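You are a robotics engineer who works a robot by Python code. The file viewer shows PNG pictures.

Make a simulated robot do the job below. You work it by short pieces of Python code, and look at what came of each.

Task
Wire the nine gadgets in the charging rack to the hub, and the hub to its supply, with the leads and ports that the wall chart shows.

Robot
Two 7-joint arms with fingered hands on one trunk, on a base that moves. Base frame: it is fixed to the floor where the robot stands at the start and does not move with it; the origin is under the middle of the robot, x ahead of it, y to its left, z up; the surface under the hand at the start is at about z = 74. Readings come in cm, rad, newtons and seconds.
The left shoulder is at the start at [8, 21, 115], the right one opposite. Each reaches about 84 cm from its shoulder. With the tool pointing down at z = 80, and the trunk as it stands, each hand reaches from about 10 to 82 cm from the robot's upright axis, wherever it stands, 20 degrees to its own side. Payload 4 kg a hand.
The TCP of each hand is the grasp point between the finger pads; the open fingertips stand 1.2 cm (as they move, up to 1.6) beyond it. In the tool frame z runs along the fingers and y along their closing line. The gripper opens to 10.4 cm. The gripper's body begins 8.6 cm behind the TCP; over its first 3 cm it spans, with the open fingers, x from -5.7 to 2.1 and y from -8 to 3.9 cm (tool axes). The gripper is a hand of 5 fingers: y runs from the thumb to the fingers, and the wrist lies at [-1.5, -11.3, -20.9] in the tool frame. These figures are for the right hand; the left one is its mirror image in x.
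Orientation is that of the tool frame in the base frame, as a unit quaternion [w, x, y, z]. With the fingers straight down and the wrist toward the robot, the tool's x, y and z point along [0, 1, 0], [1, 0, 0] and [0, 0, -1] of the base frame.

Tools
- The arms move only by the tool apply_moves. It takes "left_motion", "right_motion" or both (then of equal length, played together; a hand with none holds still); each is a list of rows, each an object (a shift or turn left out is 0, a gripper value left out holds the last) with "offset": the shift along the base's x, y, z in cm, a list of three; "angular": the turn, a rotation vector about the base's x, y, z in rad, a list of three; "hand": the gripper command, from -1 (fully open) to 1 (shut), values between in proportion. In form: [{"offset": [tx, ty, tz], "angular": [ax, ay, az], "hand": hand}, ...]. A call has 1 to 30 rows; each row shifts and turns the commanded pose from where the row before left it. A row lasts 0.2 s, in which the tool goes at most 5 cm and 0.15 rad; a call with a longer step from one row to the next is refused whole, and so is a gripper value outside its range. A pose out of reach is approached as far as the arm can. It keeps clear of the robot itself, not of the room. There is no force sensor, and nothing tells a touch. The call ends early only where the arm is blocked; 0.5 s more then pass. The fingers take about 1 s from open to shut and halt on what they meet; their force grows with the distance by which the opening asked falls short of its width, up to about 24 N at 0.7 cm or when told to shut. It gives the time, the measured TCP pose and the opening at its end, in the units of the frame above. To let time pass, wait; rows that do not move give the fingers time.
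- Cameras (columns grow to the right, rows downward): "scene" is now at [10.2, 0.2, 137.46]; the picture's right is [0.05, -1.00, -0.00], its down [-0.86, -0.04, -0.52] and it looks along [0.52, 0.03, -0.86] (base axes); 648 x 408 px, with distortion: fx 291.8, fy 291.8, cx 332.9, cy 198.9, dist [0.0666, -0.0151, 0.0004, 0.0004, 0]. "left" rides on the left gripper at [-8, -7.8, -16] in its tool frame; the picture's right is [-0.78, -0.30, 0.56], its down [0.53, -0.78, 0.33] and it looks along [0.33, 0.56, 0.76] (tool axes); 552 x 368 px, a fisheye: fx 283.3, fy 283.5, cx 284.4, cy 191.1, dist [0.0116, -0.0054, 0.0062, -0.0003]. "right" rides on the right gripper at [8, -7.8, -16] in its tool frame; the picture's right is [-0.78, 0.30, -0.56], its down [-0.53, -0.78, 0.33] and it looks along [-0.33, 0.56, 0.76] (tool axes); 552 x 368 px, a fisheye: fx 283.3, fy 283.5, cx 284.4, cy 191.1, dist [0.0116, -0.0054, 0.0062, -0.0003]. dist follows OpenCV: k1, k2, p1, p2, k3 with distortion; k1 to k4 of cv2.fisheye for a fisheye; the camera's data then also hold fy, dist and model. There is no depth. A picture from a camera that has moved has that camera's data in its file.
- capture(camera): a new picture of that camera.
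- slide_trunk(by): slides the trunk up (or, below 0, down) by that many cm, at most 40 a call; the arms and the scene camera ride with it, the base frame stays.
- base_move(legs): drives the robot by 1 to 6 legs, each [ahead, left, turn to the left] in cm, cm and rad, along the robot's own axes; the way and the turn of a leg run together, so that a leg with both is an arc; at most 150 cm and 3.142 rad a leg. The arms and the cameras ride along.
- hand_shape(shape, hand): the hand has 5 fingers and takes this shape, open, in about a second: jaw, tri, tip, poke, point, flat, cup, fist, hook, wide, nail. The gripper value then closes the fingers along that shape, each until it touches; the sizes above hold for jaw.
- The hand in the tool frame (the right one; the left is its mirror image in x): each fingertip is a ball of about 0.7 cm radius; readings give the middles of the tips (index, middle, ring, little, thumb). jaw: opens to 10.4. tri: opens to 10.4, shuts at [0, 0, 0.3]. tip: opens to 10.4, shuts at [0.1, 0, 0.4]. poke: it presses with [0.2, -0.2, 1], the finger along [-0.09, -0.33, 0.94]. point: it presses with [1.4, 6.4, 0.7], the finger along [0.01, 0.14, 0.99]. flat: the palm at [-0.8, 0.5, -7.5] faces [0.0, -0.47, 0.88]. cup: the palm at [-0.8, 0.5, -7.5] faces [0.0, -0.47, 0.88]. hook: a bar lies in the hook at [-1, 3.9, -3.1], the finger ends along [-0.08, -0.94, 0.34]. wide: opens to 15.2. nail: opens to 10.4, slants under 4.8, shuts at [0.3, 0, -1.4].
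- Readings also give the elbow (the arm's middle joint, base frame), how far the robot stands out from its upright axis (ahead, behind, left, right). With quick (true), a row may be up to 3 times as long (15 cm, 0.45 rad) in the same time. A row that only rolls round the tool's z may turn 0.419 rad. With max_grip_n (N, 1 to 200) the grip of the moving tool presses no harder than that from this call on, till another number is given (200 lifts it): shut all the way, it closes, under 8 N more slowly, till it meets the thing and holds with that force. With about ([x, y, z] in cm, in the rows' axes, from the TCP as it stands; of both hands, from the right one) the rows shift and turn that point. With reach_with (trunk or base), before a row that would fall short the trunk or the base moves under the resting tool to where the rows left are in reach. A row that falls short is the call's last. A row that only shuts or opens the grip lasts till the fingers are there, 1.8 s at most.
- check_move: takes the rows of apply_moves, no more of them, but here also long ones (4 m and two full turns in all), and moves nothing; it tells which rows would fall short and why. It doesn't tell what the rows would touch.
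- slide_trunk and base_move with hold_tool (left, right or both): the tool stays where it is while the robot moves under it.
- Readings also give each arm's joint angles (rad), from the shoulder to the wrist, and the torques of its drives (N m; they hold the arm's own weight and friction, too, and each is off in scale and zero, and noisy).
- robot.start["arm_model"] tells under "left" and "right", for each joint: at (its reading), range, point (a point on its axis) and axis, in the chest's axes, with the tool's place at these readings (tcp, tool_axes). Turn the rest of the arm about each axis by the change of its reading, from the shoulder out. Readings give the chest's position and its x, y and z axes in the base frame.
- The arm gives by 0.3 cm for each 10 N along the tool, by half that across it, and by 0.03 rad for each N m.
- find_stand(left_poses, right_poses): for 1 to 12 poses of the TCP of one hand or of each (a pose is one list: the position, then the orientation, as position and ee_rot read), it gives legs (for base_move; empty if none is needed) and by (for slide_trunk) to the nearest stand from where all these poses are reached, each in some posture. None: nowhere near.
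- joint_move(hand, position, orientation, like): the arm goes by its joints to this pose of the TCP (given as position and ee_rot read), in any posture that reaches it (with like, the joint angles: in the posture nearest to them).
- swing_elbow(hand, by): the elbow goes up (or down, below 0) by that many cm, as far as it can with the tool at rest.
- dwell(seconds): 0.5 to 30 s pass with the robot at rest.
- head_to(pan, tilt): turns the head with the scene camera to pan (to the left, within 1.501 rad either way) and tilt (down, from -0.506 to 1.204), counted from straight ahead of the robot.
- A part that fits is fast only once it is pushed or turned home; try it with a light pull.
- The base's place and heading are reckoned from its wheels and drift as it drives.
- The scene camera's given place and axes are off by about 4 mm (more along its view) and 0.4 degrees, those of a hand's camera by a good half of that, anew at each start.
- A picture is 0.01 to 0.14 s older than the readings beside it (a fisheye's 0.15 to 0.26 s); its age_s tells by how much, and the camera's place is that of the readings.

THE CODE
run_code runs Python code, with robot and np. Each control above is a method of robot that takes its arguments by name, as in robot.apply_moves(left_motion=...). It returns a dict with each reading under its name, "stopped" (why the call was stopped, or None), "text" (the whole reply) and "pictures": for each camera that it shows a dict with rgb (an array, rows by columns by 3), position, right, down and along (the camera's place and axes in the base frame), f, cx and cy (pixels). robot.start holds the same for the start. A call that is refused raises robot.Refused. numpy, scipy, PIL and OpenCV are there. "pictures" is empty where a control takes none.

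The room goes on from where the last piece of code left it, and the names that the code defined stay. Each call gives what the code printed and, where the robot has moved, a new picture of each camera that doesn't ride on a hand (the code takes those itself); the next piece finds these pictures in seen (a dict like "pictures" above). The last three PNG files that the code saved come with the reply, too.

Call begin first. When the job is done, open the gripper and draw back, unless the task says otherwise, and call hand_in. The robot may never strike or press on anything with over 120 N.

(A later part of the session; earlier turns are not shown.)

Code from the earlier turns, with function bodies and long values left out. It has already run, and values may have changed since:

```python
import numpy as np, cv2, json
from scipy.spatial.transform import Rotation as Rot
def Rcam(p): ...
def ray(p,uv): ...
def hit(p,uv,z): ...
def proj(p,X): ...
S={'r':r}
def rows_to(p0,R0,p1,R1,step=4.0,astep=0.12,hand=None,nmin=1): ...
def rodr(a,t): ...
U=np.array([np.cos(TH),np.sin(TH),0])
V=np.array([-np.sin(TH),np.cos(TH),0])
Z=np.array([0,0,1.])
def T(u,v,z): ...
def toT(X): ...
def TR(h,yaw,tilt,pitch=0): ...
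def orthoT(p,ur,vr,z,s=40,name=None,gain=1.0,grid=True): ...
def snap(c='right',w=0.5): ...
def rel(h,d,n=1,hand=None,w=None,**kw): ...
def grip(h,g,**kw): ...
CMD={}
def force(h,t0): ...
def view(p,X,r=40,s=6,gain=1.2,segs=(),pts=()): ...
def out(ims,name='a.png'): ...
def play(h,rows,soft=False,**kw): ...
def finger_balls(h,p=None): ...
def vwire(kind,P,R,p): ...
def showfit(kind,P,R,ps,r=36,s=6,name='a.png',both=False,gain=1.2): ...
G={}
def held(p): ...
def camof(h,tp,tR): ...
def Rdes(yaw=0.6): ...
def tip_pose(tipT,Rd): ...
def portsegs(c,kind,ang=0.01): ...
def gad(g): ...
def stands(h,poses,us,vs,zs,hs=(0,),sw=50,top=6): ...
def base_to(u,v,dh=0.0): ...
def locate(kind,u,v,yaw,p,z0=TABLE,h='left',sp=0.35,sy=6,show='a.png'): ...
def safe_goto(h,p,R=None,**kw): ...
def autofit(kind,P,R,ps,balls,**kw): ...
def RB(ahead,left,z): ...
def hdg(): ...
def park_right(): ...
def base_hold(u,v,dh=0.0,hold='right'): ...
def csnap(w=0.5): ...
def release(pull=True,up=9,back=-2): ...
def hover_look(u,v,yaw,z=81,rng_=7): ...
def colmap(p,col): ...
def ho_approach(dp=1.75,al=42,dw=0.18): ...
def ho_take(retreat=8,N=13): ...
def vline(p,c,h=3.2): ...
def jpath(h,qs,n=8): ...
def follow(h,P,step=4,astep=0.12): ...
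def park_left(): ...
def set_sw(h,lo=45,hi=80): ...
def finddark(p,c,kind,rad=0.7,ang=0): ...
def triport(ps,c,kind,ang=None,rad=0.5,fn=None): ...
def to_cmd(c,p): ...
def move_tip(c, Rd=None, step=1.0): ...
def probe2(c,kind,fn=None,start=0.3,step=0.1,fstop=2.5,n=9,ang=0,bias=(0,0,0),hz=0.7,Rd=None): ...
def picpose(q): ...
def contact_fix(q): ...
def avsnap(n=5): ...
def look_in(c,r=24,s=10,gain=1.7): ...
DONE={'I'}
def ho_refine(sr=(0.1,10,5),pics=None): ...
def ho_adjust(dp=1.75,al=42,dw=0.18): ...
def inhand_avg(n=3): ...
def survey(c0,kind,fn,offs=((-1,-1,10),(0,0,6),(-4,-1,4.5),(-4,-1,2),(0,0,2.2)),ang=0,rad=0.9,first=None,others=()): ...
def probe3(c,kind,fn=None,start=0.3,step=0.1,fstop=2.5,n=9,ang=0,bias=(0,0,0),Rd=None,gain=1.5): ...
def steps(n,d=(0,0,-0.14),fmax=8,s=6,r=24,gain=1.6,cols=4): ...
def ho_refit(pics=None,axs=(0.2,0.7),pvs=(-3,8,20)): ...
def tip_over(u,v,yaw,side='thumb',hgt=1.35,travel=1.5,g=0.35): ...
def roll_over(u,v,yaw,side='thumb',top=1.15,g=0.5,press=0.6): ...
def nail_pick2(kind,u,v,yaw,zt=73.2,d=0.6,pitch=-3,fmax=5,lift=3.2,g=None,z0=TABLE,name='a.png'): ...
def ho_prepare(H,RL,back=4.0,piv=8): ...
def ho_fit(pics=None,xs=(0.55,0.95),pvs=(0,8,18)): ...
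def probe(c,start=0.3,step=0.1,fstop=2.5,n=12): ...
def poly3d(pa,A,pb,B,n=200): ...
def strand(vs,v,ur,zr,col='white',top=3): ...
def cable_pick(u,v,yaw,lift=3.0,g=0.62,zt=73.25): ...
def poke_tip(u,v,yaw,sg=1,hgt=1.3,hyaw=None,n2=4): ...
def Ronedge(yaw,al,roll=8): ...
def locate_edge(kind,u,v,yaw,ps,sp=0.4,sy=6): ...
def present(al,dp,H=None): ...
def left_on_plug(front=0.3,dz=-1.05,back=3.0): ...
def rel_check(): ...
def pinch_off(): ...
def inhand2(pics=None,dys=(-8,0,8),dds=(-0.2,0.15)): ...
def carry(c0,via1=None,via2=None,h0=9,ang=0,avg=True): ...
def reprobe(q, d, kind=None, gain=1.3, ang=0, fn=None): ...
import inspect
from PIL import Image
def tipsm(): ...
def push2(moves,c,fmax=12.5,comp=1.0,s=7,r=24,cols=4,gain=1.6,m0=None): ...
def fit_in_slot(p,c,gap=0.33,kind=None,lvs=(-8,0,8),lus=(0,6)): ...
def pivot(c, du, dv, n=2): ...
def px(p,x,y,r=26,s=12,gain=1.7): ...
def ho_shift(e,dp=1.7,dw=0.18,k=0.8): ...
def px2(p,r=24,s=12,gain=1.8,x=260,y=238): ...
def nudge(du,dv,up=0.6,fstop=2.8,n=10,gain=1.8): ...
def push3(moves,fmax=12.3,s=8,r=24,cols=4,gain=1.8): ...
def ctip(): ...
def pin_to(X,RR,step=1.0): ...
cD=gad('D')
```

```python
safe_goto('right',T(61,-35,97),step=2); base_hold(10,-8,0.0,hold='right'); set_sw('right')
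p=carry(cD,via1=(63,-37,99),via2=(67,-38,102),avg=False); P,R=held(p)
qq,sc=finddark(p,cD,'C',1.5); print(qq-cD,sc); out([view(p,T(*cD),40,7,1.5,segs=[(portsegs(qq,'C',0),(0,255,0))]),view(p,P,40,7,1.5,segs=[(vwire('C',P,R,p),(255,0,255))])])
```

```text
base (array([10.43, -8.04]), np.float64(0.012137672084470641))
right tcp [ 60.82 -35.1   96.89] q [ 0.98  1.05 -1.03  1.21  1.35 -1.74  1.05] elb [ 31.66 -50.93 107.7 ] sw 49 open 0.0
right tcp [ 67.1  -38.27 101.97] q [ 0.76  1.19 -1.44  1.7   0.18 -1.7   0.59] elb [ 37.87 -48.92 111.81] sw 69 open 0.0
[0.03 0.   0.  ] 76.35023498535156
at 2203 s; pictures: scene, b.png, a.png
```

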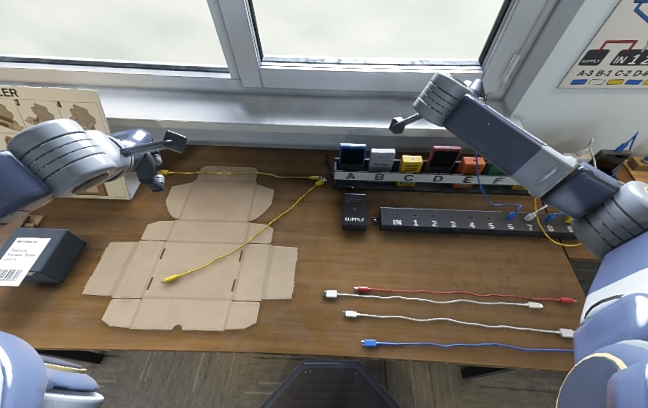

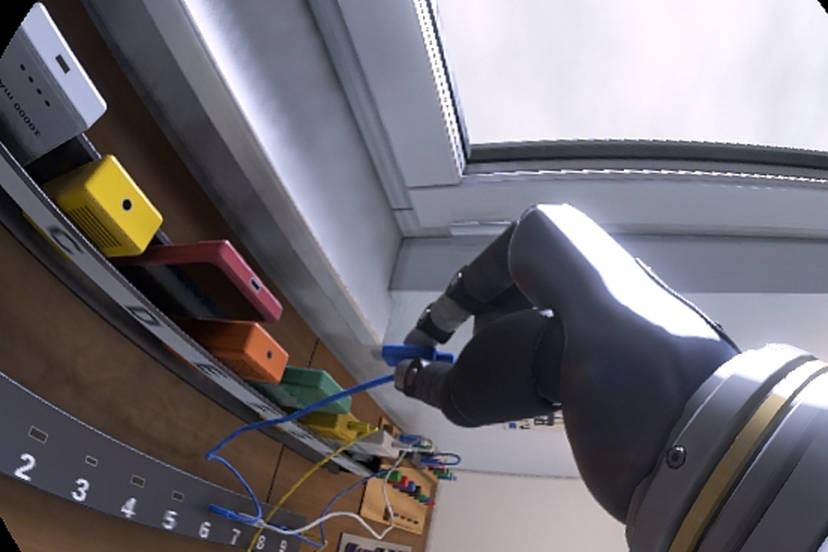

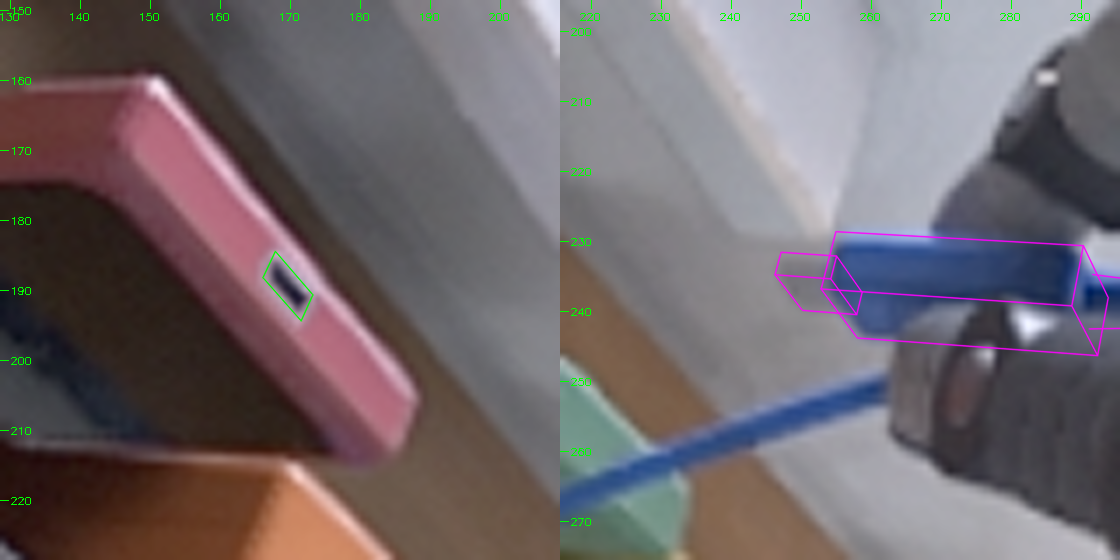

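```python
ps=snap('scene',0)
def uz(p,x,y):
    o=toT(p['position']); X=hit(p,x,y,80.0) ; d=toT(X)-o; return o,d
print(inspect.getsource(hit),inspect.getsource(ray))
out([px(ps,300,135,30,10,1.0),px(p,150,75,60,5,1.0)])
```

```text
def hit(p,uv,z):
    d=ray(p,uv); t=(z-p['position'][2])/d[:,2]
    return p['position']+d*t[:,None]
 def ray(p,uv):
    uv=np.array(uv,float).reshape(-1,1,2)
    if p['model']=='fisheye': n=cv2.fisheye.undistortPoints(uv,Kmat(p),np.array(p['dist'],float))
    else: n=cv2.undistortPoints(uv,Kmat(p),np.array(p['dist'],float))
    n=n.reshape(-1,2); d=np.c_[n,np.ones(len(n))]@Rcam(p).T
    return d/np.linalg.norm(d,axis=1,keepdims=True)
at 2203 s; pictures: a.png
```

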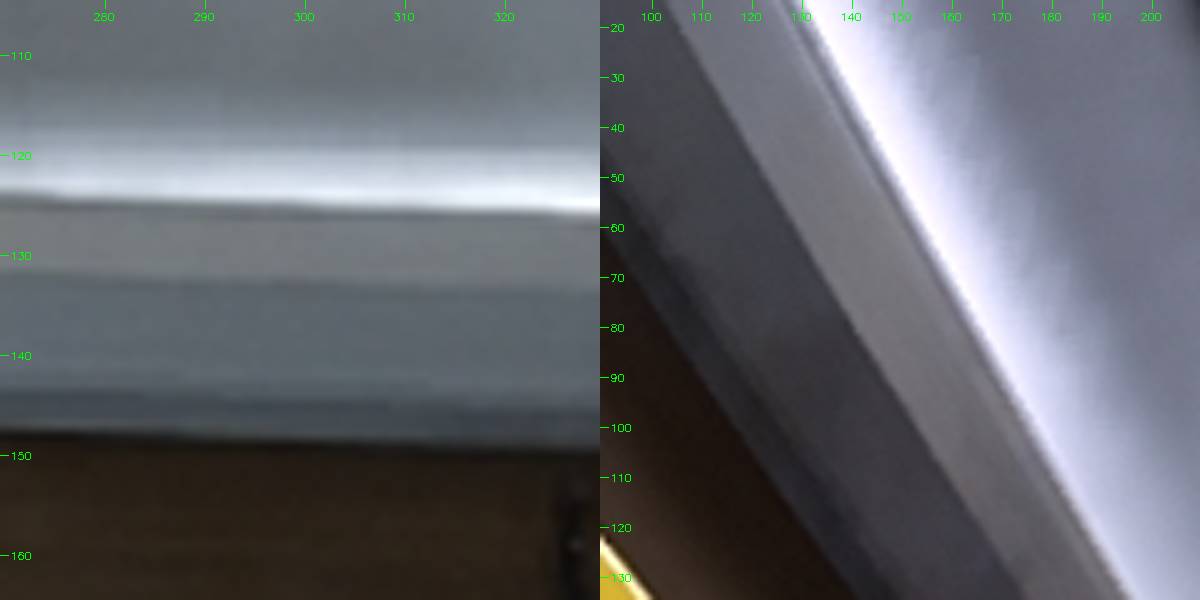

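```python
def uzline(p1,a,p2,b):
    o1,o2=toT(p1['position'])[[0,2]],toT(p2['position'])[[0,2]]; d1,d2=toT(ray(p1,a)[0])[[0,2]],toT(ray(p2,b)[0])[[0,2]]
    t=np.linalg.solve(np.c_[d1,-d2],o2-o1); return o1+t[0]*d1
print('sill top',uzline(ps,(300,125),p,(162,76)),'sill bottom',uzline(ps,(300,132.5),p,(140,78)))
c=survey(cD,'C',finddark,first=p,rad=0.6)
```

```text
sill top [ 61.15 112.28] sill bottom [76.83 96.53]
tri [ 78.67 -38.26  89.56] d [ 0.07 -0.   -0.06] res [0.044, 0.008, 0.097, 0.127, 0.072, 0.048] sc [76, 81, 71, 70, 64, 62]
autofit shift [-0.01 -0.   -0.05] rot [-0.12 -0.74 -0.16] ax -0.00 score 15.0
tilt [ 0.02 -0.   -1.  ] yaw 0.41162064803943926
at 2214 s; pictures: scene, a.png
```

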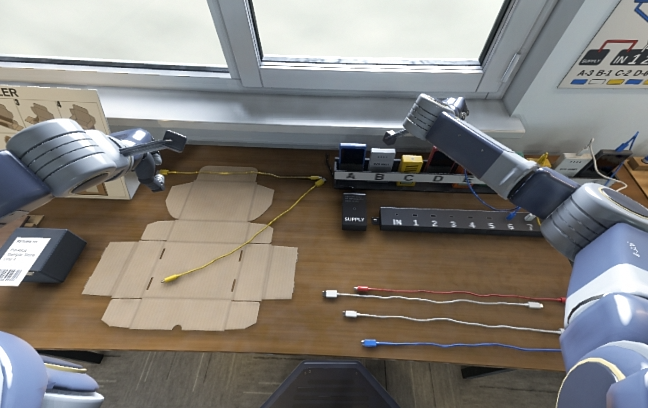

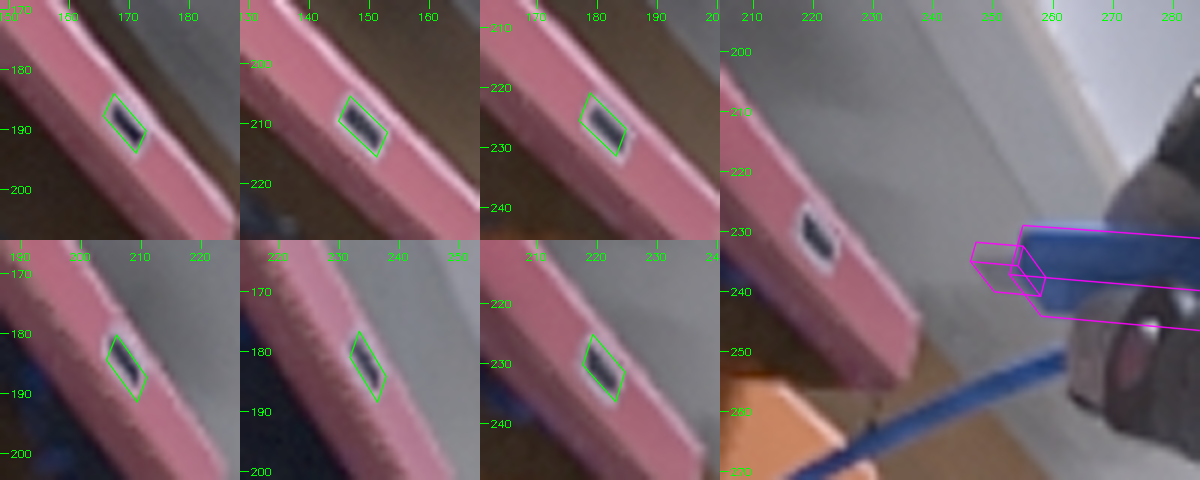

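```python
q=probe3(c,'C',fn=finddark,Rd=Rdes(0),gain=1.6)
```

```text
pic-CMD sd [0.02 0.07 0.1 ] local [ 0.15 -0.26  0.  ] 60 tilt [-0. -0. -1.]
[[ 0.2   0.1   0.   -0.1 ]
 [-0.34  1.08  1.28  3.12]]
at 2225 s; pictures: scene, a.png
```

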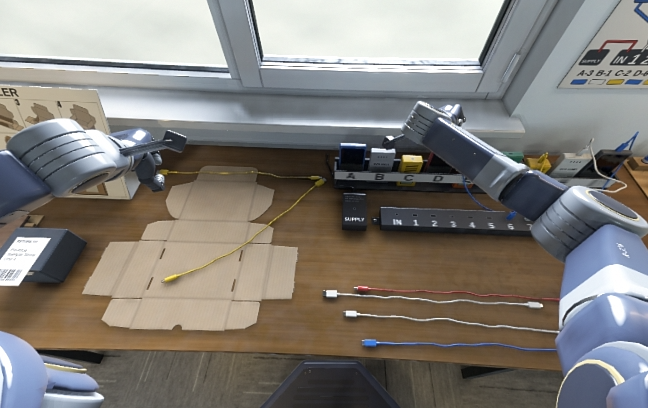

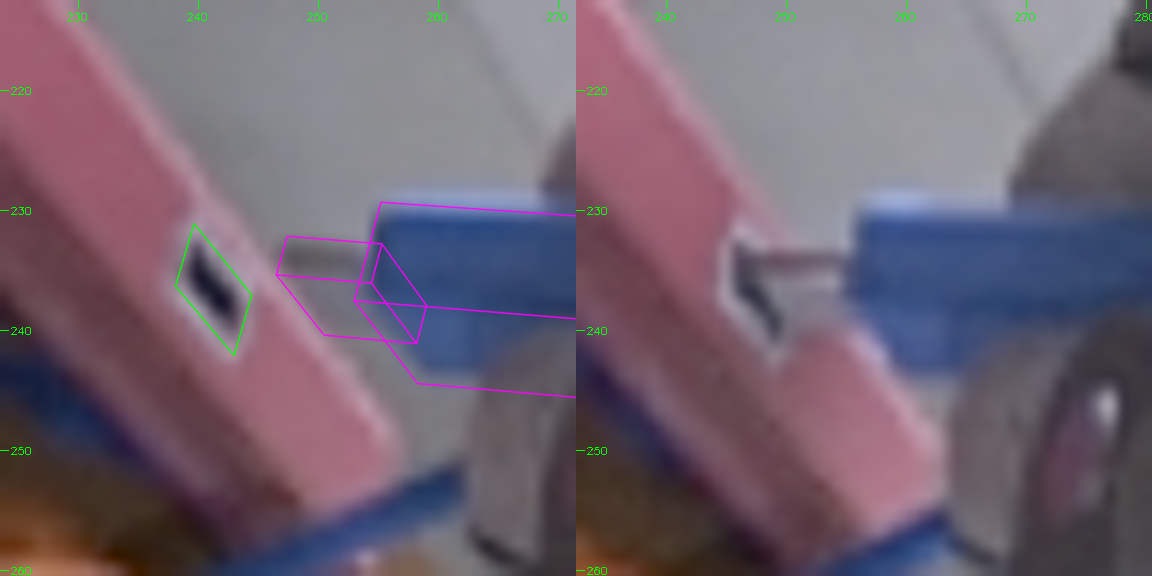

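```python
nudge(-0.2,0.38,gain=1.6)
```

```text
[[0.35 0.25 0.15]
 [0.49 0.72 3.12]] [-0.42  0.17  3.12]
at 2230 s; pictures: scene, a.png
```

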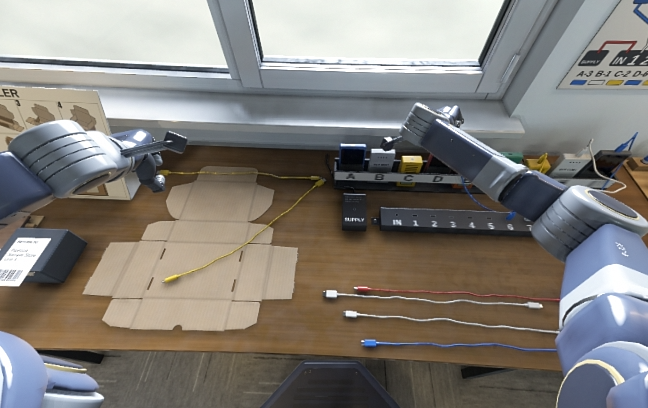

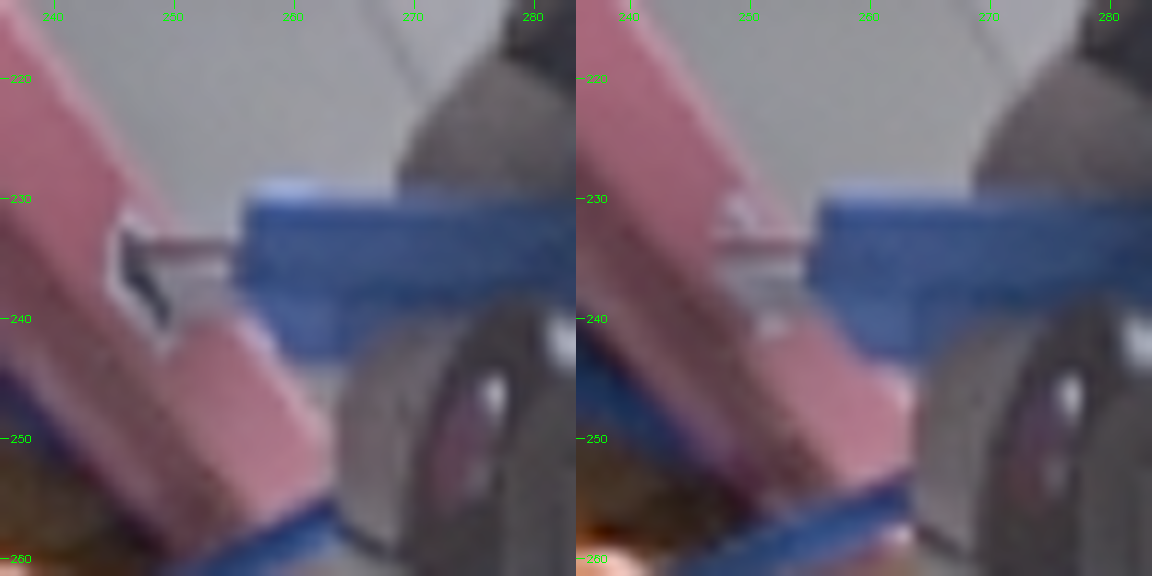

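```python
nudge(0.09,-0.11,gain=1.6,up=0.5)
```

```text
[[ 0.25  0.15  0.05 -0.05 -0.15 -0.25]
 [ 0.26  0.34  0.81  1.46  2.69  3.76]] [ 0.33 -0.3   3.76]
at 2238 s; pictures: scene, a.png
```

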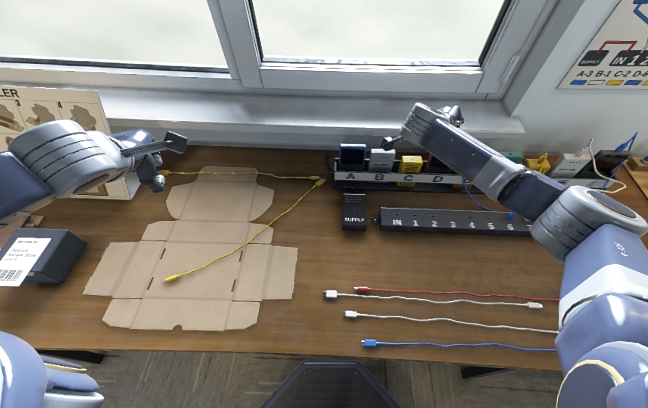

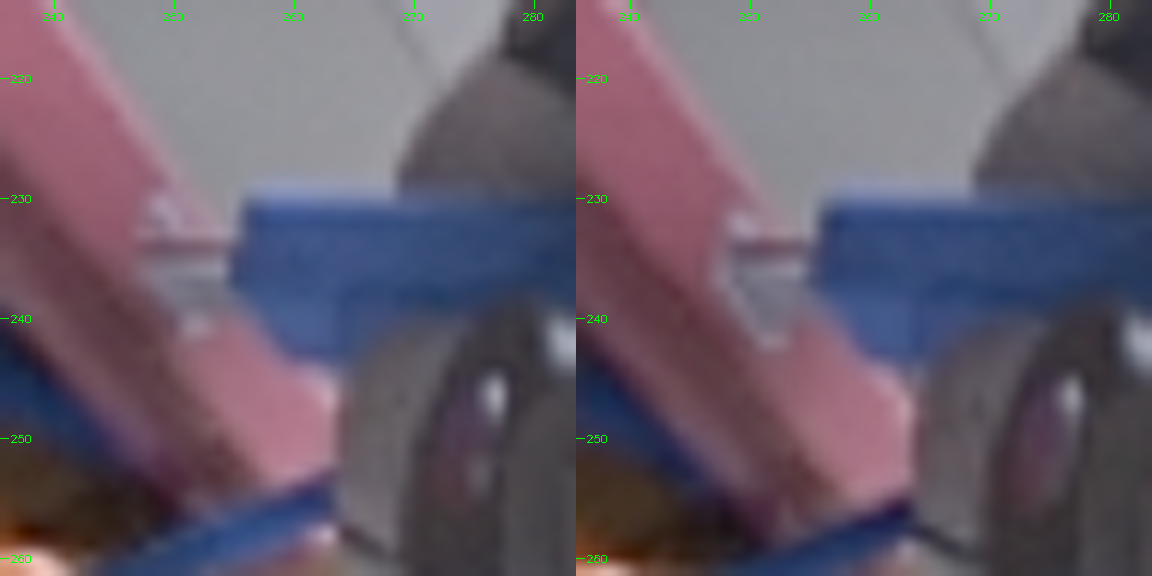

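```python
def push4(n,dz=0.13,fmax=11.5,k=0.04,bias=(0,0),s=8,r=24,cols=4,gain=1.6):
    ims=[]; log=[]; f=force('right',S['t0']); fl=f[:2]; tot=np.zeros(2)
    for i in range(n):
        d=np.clip(k*fl,-0.07,0.07)+bias; tot+=d
        rel('right',(d[0],d[1],-dz*(f[2]<fmax-0.8 or i==0) -0.04*(fmax-0.8<=f[2]))); p=csnap(); f=force('right',S['t0']); fl=0.4*fl+0.6*f[:2]; S['last']=p; log.append(f); P,R=held(p)
        a=px(p,262,238,r,s,gain); uv=proj(p,np.array([P,P+Z*2.4])); uv=uv-uv[0]+[254,227-2*(G['kind']!='C')]
        cv2.line(a,*[tuple(int(((w-[262-r,238-r]+.5)*s)[i]) for i in (0,1)) for w in uv],(0,255,0),1,cv2.LINE_AA); ims.append(a)
        if f[2]>fmax or (len(log)>1 and f[2]<log[-2][2]-2.0): break
    print(np.round(np.array(log).T,1),'lat',tot,'thumb',S['r']['right_fingertips'][4],'idx',S['r']['right_fingertips'][0])
    ims=ims[-8:]; cols=min(cols,len(ims)); ims+=[ims[0]*0]*(-len(ims)%cols); out([ims[i:i+cols] for i in range(0,len(ims),cols)])
push4(5,fmax=9.5)
```

```text
[[ 0.6  1.   1.3  1.   0.8]
 [-0.1 -0.3 -0.2 -1.1 -1.5]
 [ 5.2  6.4  7.5  8.2  8.3]] lat [ 0.15 -0.07] thumb [-0.3, -0.7, 0.32] idx [0.16, 0.9, 0.49]
at 2243 s; pictures: scene, a.png
```

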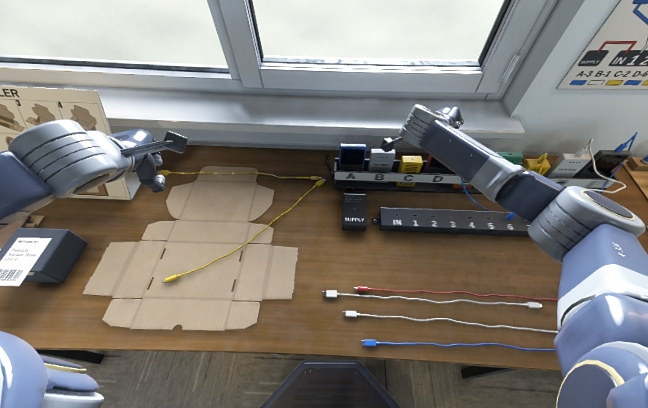

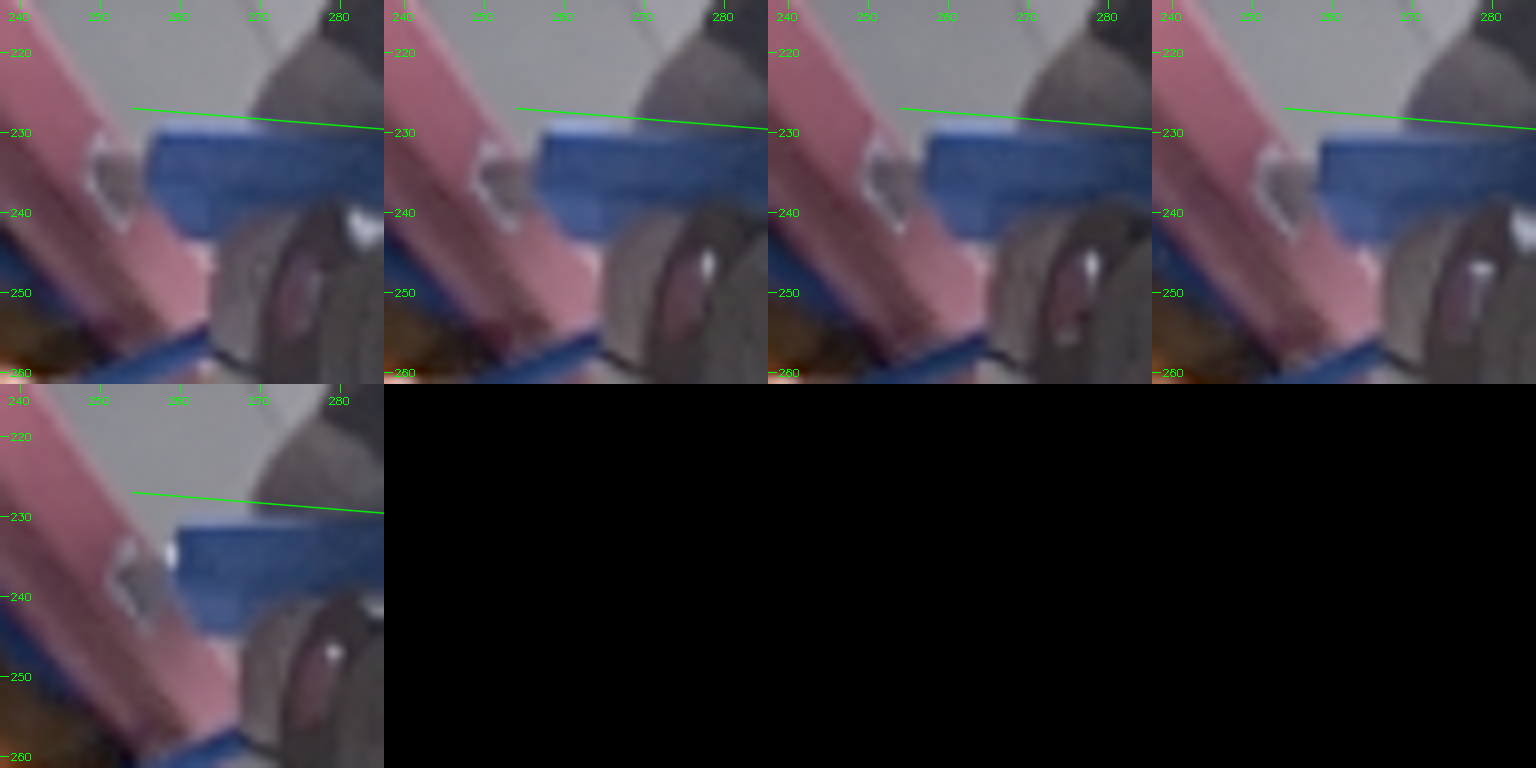

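```python
rel('right',(-0.15,0.09,0.0)); pivot(ctip()+[0,0,0.3],-3,1.5)
push3([(0,0,0),(0,0,-0.1),(0,0,-0.1)],fmax=10)
```

```text
[[ 2.1  2.1  1. ]
 [-0.9 -1.1 -0.2]
 [ 8.3  9.3 10.6]] thumb [-0.4, -0.63, 0.27] idx [0.16, 0.9, 0.49]
at 2247 s; pictures: scene, a.png
```

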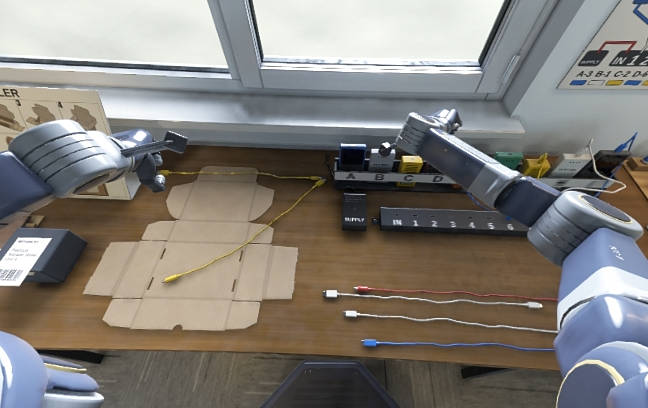

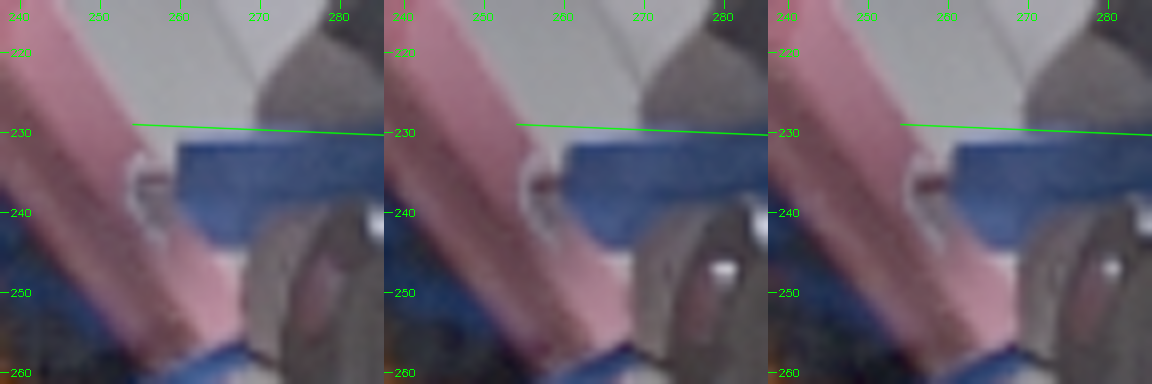

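```python
def pivpush(seq,fmax=12.5,s=8,r=24,cols=4,gain=1.6):
    # seq of (du deg, dv deg, dz)
    ims=[]; log=[]
    for du,dv,dz in seq:
        dR=rodr(U,np.radians(-dv))@rodr(V,np.radians(du)); c=T(*ctip())+Z*0.3; p0,R0=CMD['right']
        play('right',rows_to(p0,R0,c+dR@(p0-c)-Z*dz,dR@R0,0.3,0.05)); p=csnap(); f=force('right',S['t0']); S['last']=p; log.append(f); P,R=held(p)
        a=px(p,262,238,r,s,gain); uv=proj(p,np.array([P,P+Z*2.4])); uv=uv-uv[0]+[254,228-2*(G['kind']!='C')]
        cv2.line(a,*[tuple(int(((w-[262-r,238-r]+.5)*s)[i]) for i in (0,1)) for w in uv],(0,255,0),1,cv2.LINE_AA); ims.append(a)
        if f[2]>fmax or (len(log)>1 and f[2]<log[-2][2]-2.5): break
    print(np.round(np.array(log).T,1),'thumb',S['r']['right_fingertips'][4],'idx',S['r']['right_fingertips'][0])
    ims=ims[-8:]; cols=min(cols,len(ims)); ims+=[ims[0]*0]*(-len(ims)%cols); out([ims[i:i+cols] for i in range(0,len(ims),cols)])
pivpush([(-1.5,0.7,0.02),(-1.5,0.7,0.04),(-1,0.5,0.08),(0,0,0.1)])
```

```text
[[ 1.6  1.9  1.8  1.7]
 [ 0.1 -0.  -0.  -0.2]
 [ 9.3  9.7 10.2 10.3]] thumb [-0.4, -0.63, 0.27] idx [0.11, 1.04, 0.54]
at 2251 s; pictures: scene, a.png
```

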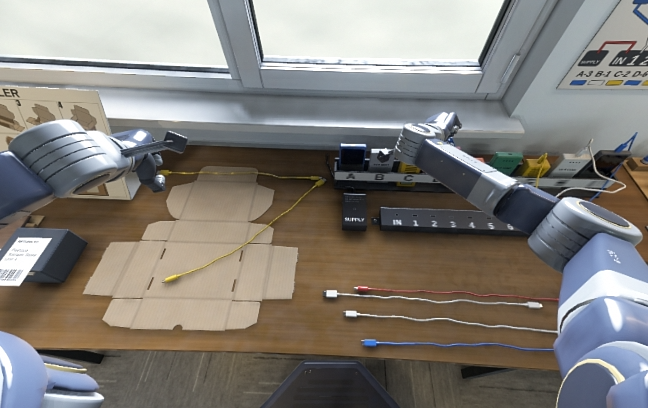

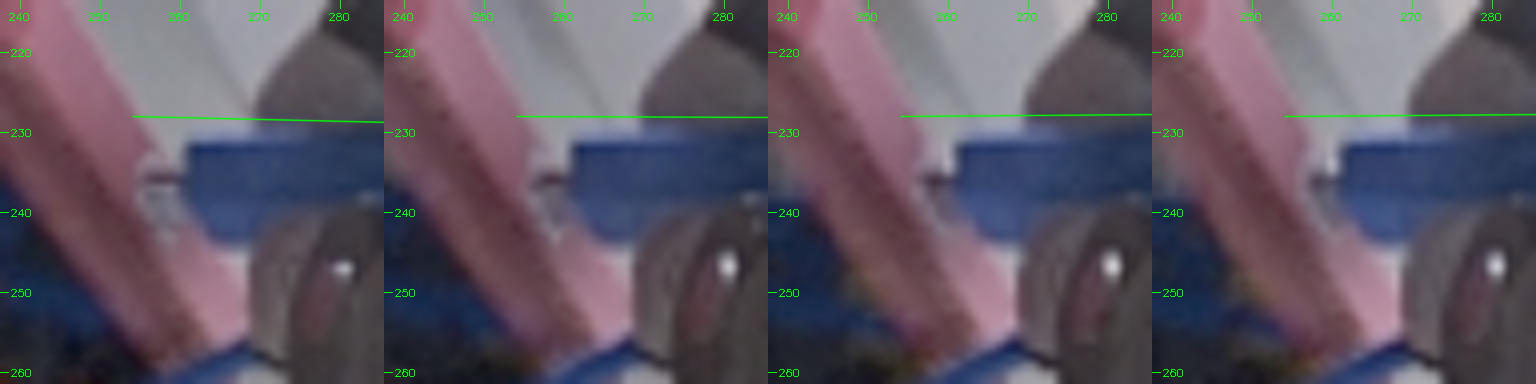

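```python
pivpush([(0,0,0.1)]*4,fmax=12.5)
```

```text
[[ 1.7  2.   2.3  1.6]
 [-0.6 -0.5 -0.5  0.2]
 [11.  11.6  9.4 10.5]] thumb [-0.44, -0.62, 0.14] idx [0.11, 1.04, 0.54]
at 2255 s; pictures: scene, a.png
```

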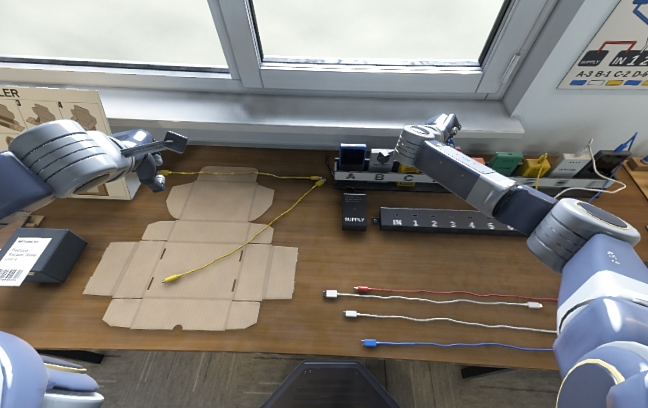

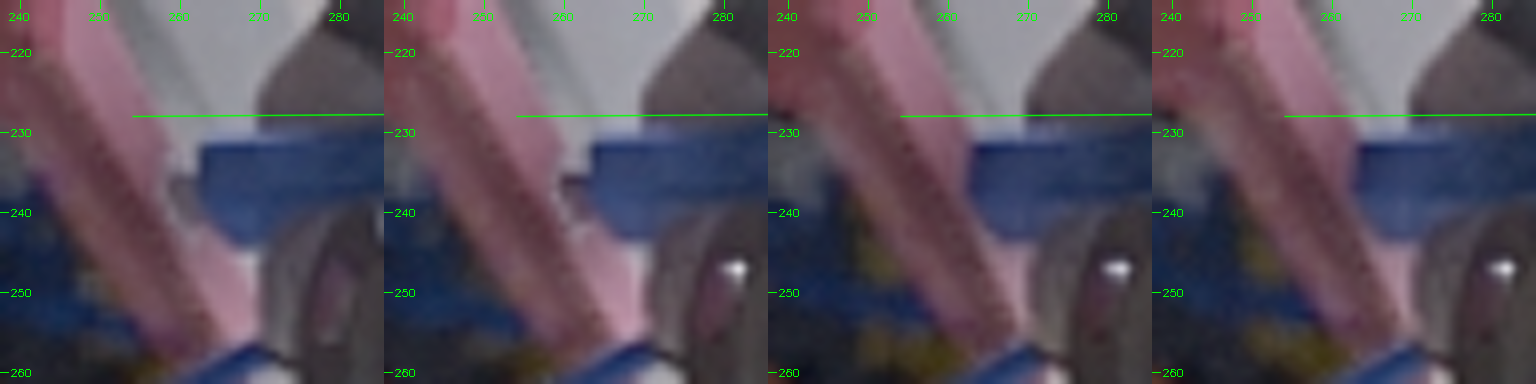

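```python
pivpush([(0,0,0.1),(1.5,-0.7,-0.2),(1.5,-0.7,-0.2)],fmax=14)
p=release(pull=True,up=9,back=-3); DONE.add('D')
Image.fromarray(p['rgb']).resize((828,552),Image.LANCZOS).save('b.png')
```

```text
[[-0.2  1. ]
 [ 0.7  0.7]
 [12.1  9.1]] thumb [-0.44, -0.62, 0.14] idx [0.11, 1.04, 0.54]
pull [6.3, 3.8, 1.2, -3.6]
at 2266 s; pictures: scene, a.png, b.png
```

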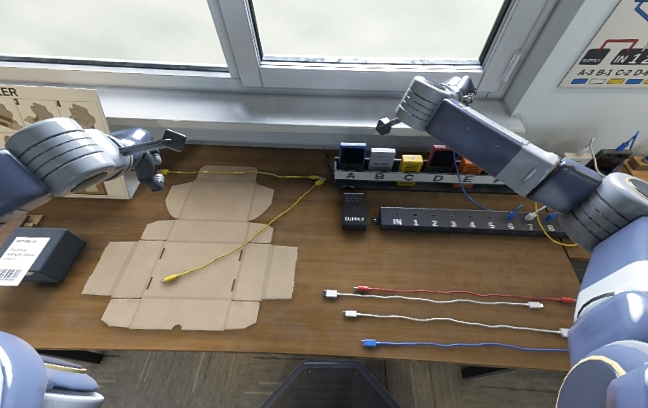

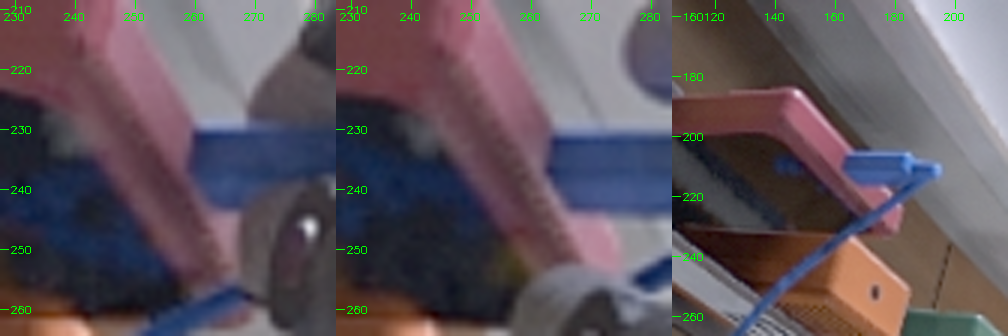

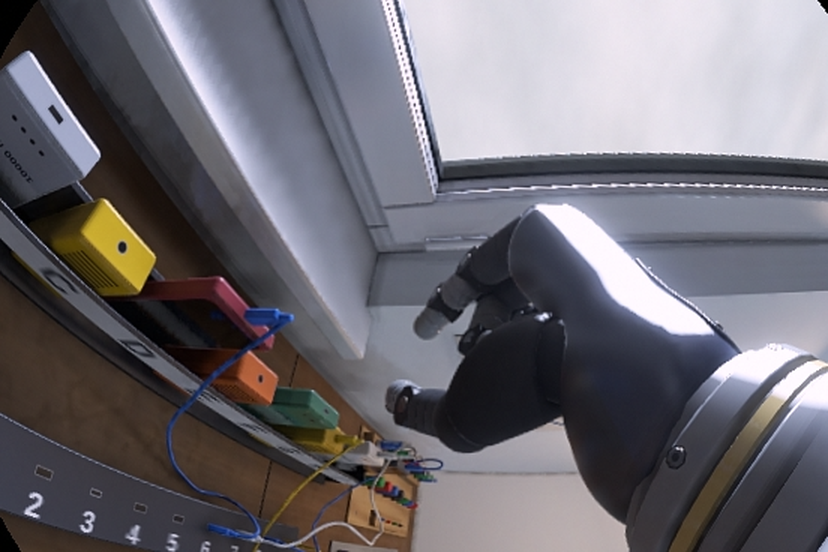

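```python
rel('right',(-12,0,3),5); park_right(); set_sw('right')
stands('left',[(T(43.5,-6,73.2),TR('left',0,0,-3))],(-4,0,4),(-32,-26,-20,-14),(123,))
ps=snap('scene'); orthoT(ps,(28,60),(-66,6),74.6,18,'a.png',gain=1.1)
```

```text
right tcp [ 58.9  -37.6  105.76] q [ 1.51  1.1  -1.27  1.98  1.21 -1.09  0.23] elb [ 18.45 -55.46 109.31] sw 59 open 2.4
(0.72, -4, -14, 123, 0, array([ 0.78,  0.59, -1.85,  1.49, -0.09, -1.02,  1.23]), 50)
(0.62, -4, -20, 123, 0, array([ 1.08,  0.59, -1.94,  1.55, -0.05, -0.91,  1.06]), 50)
(0.53, -4, -26, 123, 0, array([ 1.33,  0.59, -1.97,  1.56,  0.05, -0.8 ,  0.83]), 50)
(0.53, 0, -14, 123, 0, array([ 0.91,  0.59, -2.04,  1.6 , -0.16, -1.08,  1.33]), 50)
(0.42, 0, -20, 123, 0, array([ 1.26,  0.59, -2.15,  1.66, -0.14, -0.94,  1.14]), 49)
(0.35, -4, -32, 123, 0, array([ 1.52,  0.59, -1.93,  1.54,  0.22, -0.71,  0.53]), 50)
at 2272 s; pictures: scene, a.png
```

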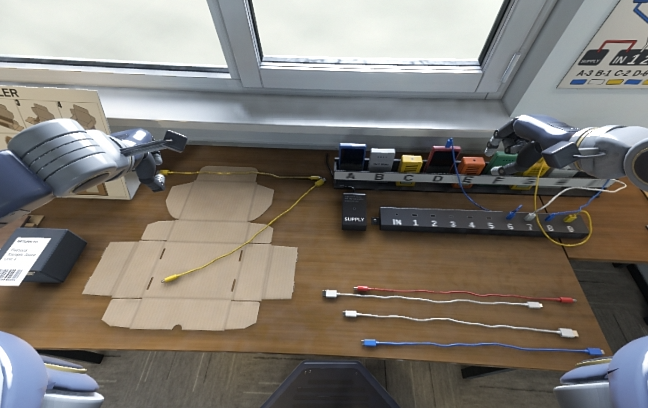

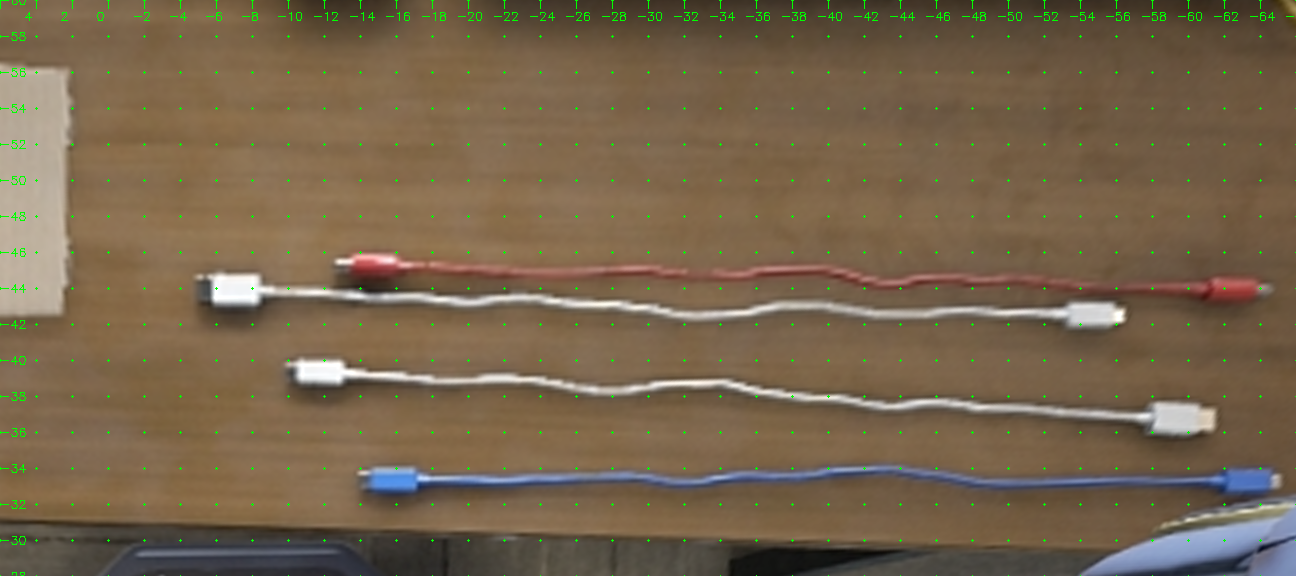

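```python
base_to(-2,-17); G['col']='white'; G['kind']='A'
p=hover_look(43.6,-5.8,-2); set_sw('left'); p=snap('left'); L=locate('A',43.4,-5.9,-2,p,sp=0.5)
```

```text
base (array([ -2.43, -16.75]), np.float64(0.004137672084470634))
left tcp [44.7  -2.6  80.93] q [ 0.91  1.06 -2.08  1.78  0.19 -1.01  1.41] elb [ 20.8   25.8  109.73] sw 82 open 2.62
left tcp [44.7  -2.6  80.97] q [ 1.05  0.82 -1.95  1.78  0.13 -1.06  1.1 ] elb [ 15.37  24.14 103.48] sw 62 open 2.62
plug at [42.95 -6.42 74.55] yaw 0.7 score 38.4
at 2279 s; pictures: scene, b.png, a.png
```

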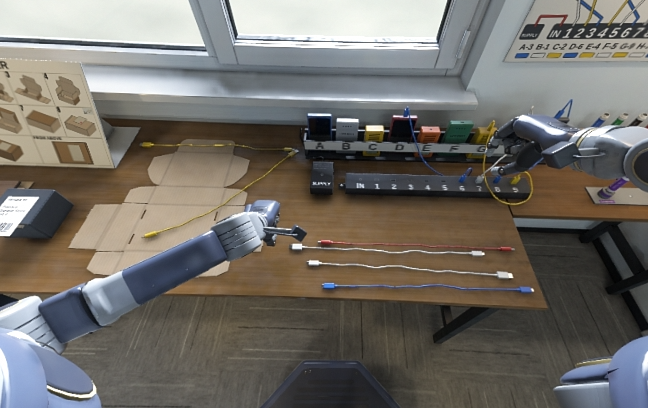

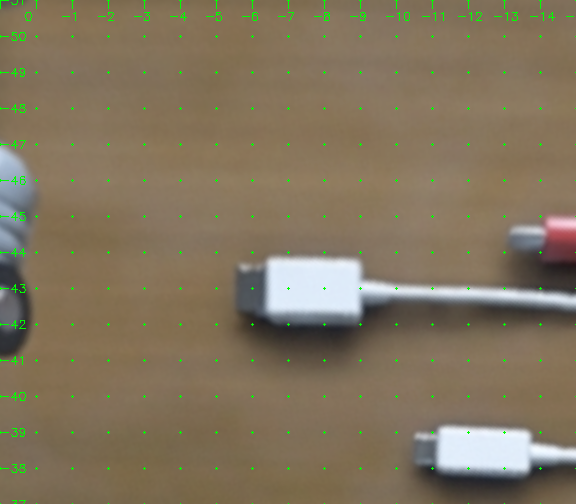

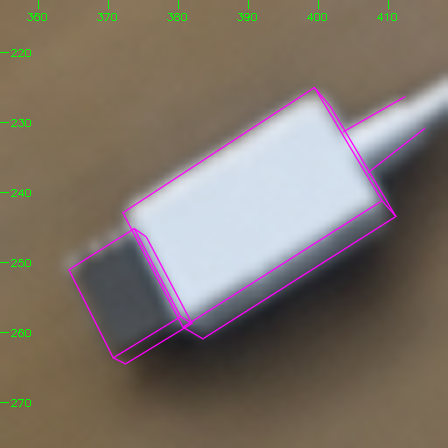

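```python
nail_pick2('A',*L)
```

```text
plug at [42.97 -6.37 74.55] yaw 0.2 score 26.2
corr [0.02 0.05] touch: lag 0.21 0.27 [-0.16  0.11 -0.12] [74.91 74.81]
grip 1.21
lifted, opening 1.08
at 2288 s; pictures: scene, a.png
```

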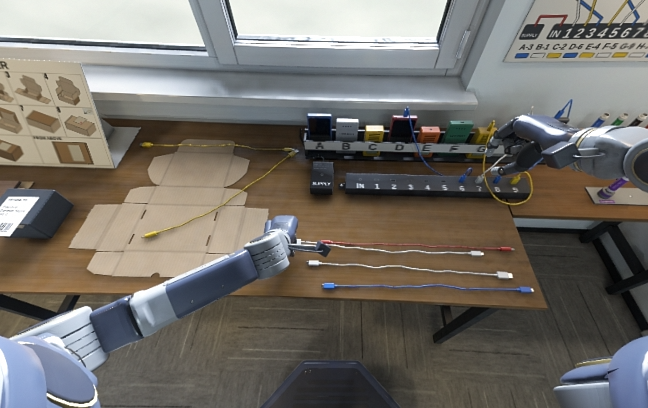

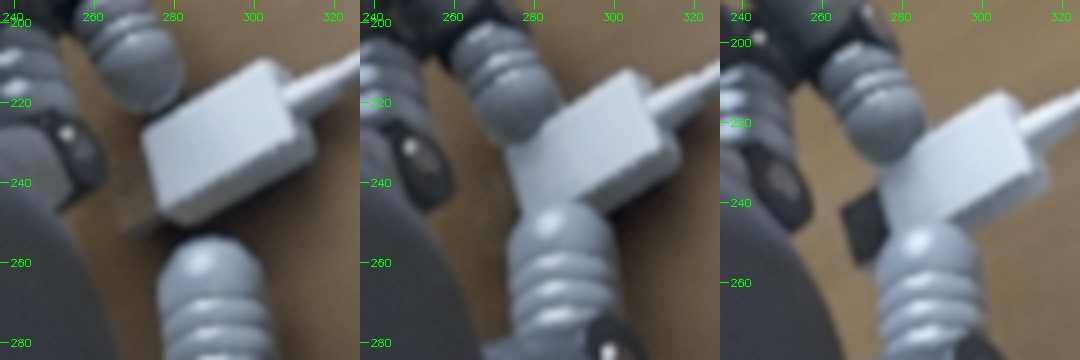

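```python
rel('left',(0,-2,6),4)
ho_prepare(RB(49,3,87),TR('left',hdg()-20,-10,-35))
```

```text
left tcp [ 46.79 -13.59  87.37] q [ 1.23  0.61 -2.13  1.79 -0.66 -0.54  1.47] elb [10.42 21.34 99.44] sw 47 open 1.08
right tcp [ 47.57 -17.77  89.56] q [ 0.56  0.93 -1.3   1.31  1.32 -1.28  1.44] elb [ 25.06 -52.62 104.65] sw 55 open 2.58
score 24.5 in left tool [ 0.53 -0.18 -0.77] rot [-10.64  -0.42   2.79] ax -0.35 open 1.09
a [ 0.37  0.92 -0.15]
right {'lit': [45, -24, 88], 'litk': [45, -27, 91], 'idxk': [51, -24, 92], 'thb': [48, -19, 97], 'wrist': [43, -28, 110], 'cam': [52, -22, 109]}
at 2297 s; pictures: scene, a.png
```

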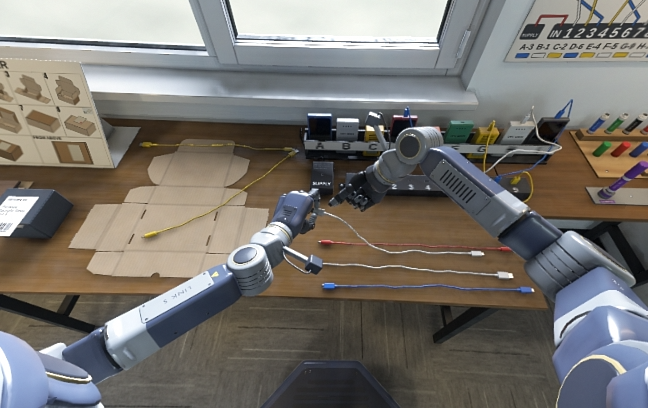

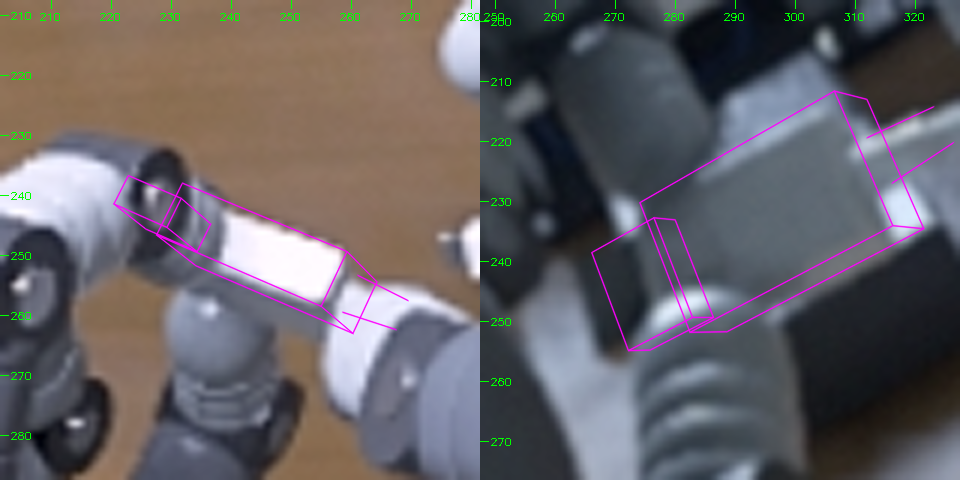

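```python
def ho_fit2(pics=None,x=0.6,pv=6,dz=-0.95,dy=-0.25,roll=-6,yw=2):
    if pics is None: pl_=snap('left'); pr_=snap('right',0)
    else: pr_,pl_=pics
    balls=finger_balls('left')+finger_balls('right')
    c=camof('left',np.zeros(3),np.eye(3)); RLm=Rcam(pl_)@Rcam(c).T; pL=pl_['position']-RLm@c['position']
    R0=RLm@Rot.from_rotvec(np.radians([roll,pv,yw])).as_matrix(); P0=pL+RLm@np.array([x,dy,dz])
    P,R=autofit(G['kind'],P0,R0,[pr_,pl_],balls,sp=(0.1,0.06,0.07),sr=(2 if G['kind']!='O' else 0.1,2,2),pivot=(-1.3,0,0),N=400,quiet=True,sax=0.1,rounds=((1.0,1.0),(0.8,0.5)))
    S['ho']=(P,R); S['pics']=(pr_,pl_)
    print('score %.1f'%S['score'],'in left tool',(P-pL)@RLm,'rot',np.degrees(Rot.from_matrix(RLm.T@R).as_rotvec()),'ax %.2f'%S['ax']); return S['score'],P,R,S['ax']
res=[ho_fit2(S['pics'],dz=dz,pv=pv,dy=dy) for dz in (-0.85,-0.6) for pv in (0,7) for dy in (-0.35,)]
res.sort(key=lambda t:-t[0]); _,P,R,S['ax']=res[0]; S['ho']=(P,R); showfit('A',P,R,list(S['pics']),r=36,s=8,gain=1.2)
```

```text
score 25.2 in left tool [ 0.6  -0.35 -0.74] rot [-10.85  -0.06   2.45] ax -0.34
score 24.4 in left tool [ 0.6  -0.35 -0.81] rot [-12.23   3.66   1.9 ] ax -0.31
score 25.9 in left tool [ 0.6  -0.34 -0.67] rot [-11.88  -0.71   2.19] ax -0.33
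score 21.8 in left tool [ 0.55 -0.31 -0.69] rot [-7.67  7.29  0.2 ] ax -0.26
at 2297 s; pictures: a.png
```

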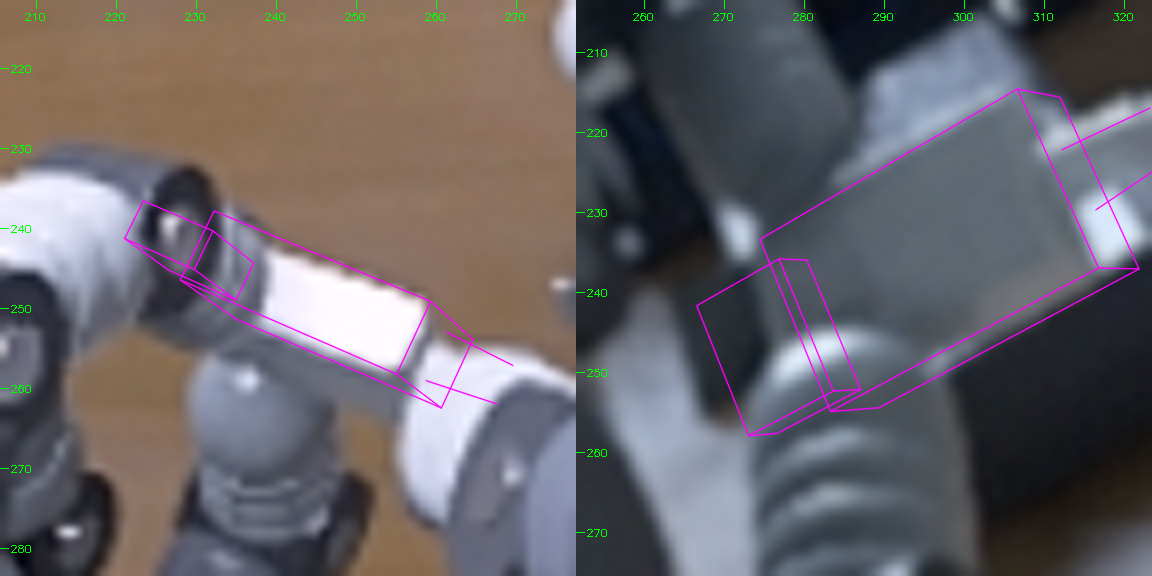

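```python
P,R=S['ho']; pv=P-1.3*R[:,0]; R=R@rodr(np.array([1.,0,0]),np.radians(6))@rodr(np.array([0,1.,0]),np.radians(1.5)); S['ho']=(pv+1.3*R[:,0],R)
grip('right',0.42,max_grip_n=200)
ho_approach(dp=1.8,al=42,dw=0.1); e=ho_refine()
```

```text
left opening 1.09
score 26.3 ax -0.16 PIN in plug frame [-1.76 -0.18  0.11] axis vs natural [ 0.99  0.05 -0.13]
at 2302 s; pictures: scene, b.png, a.png
```

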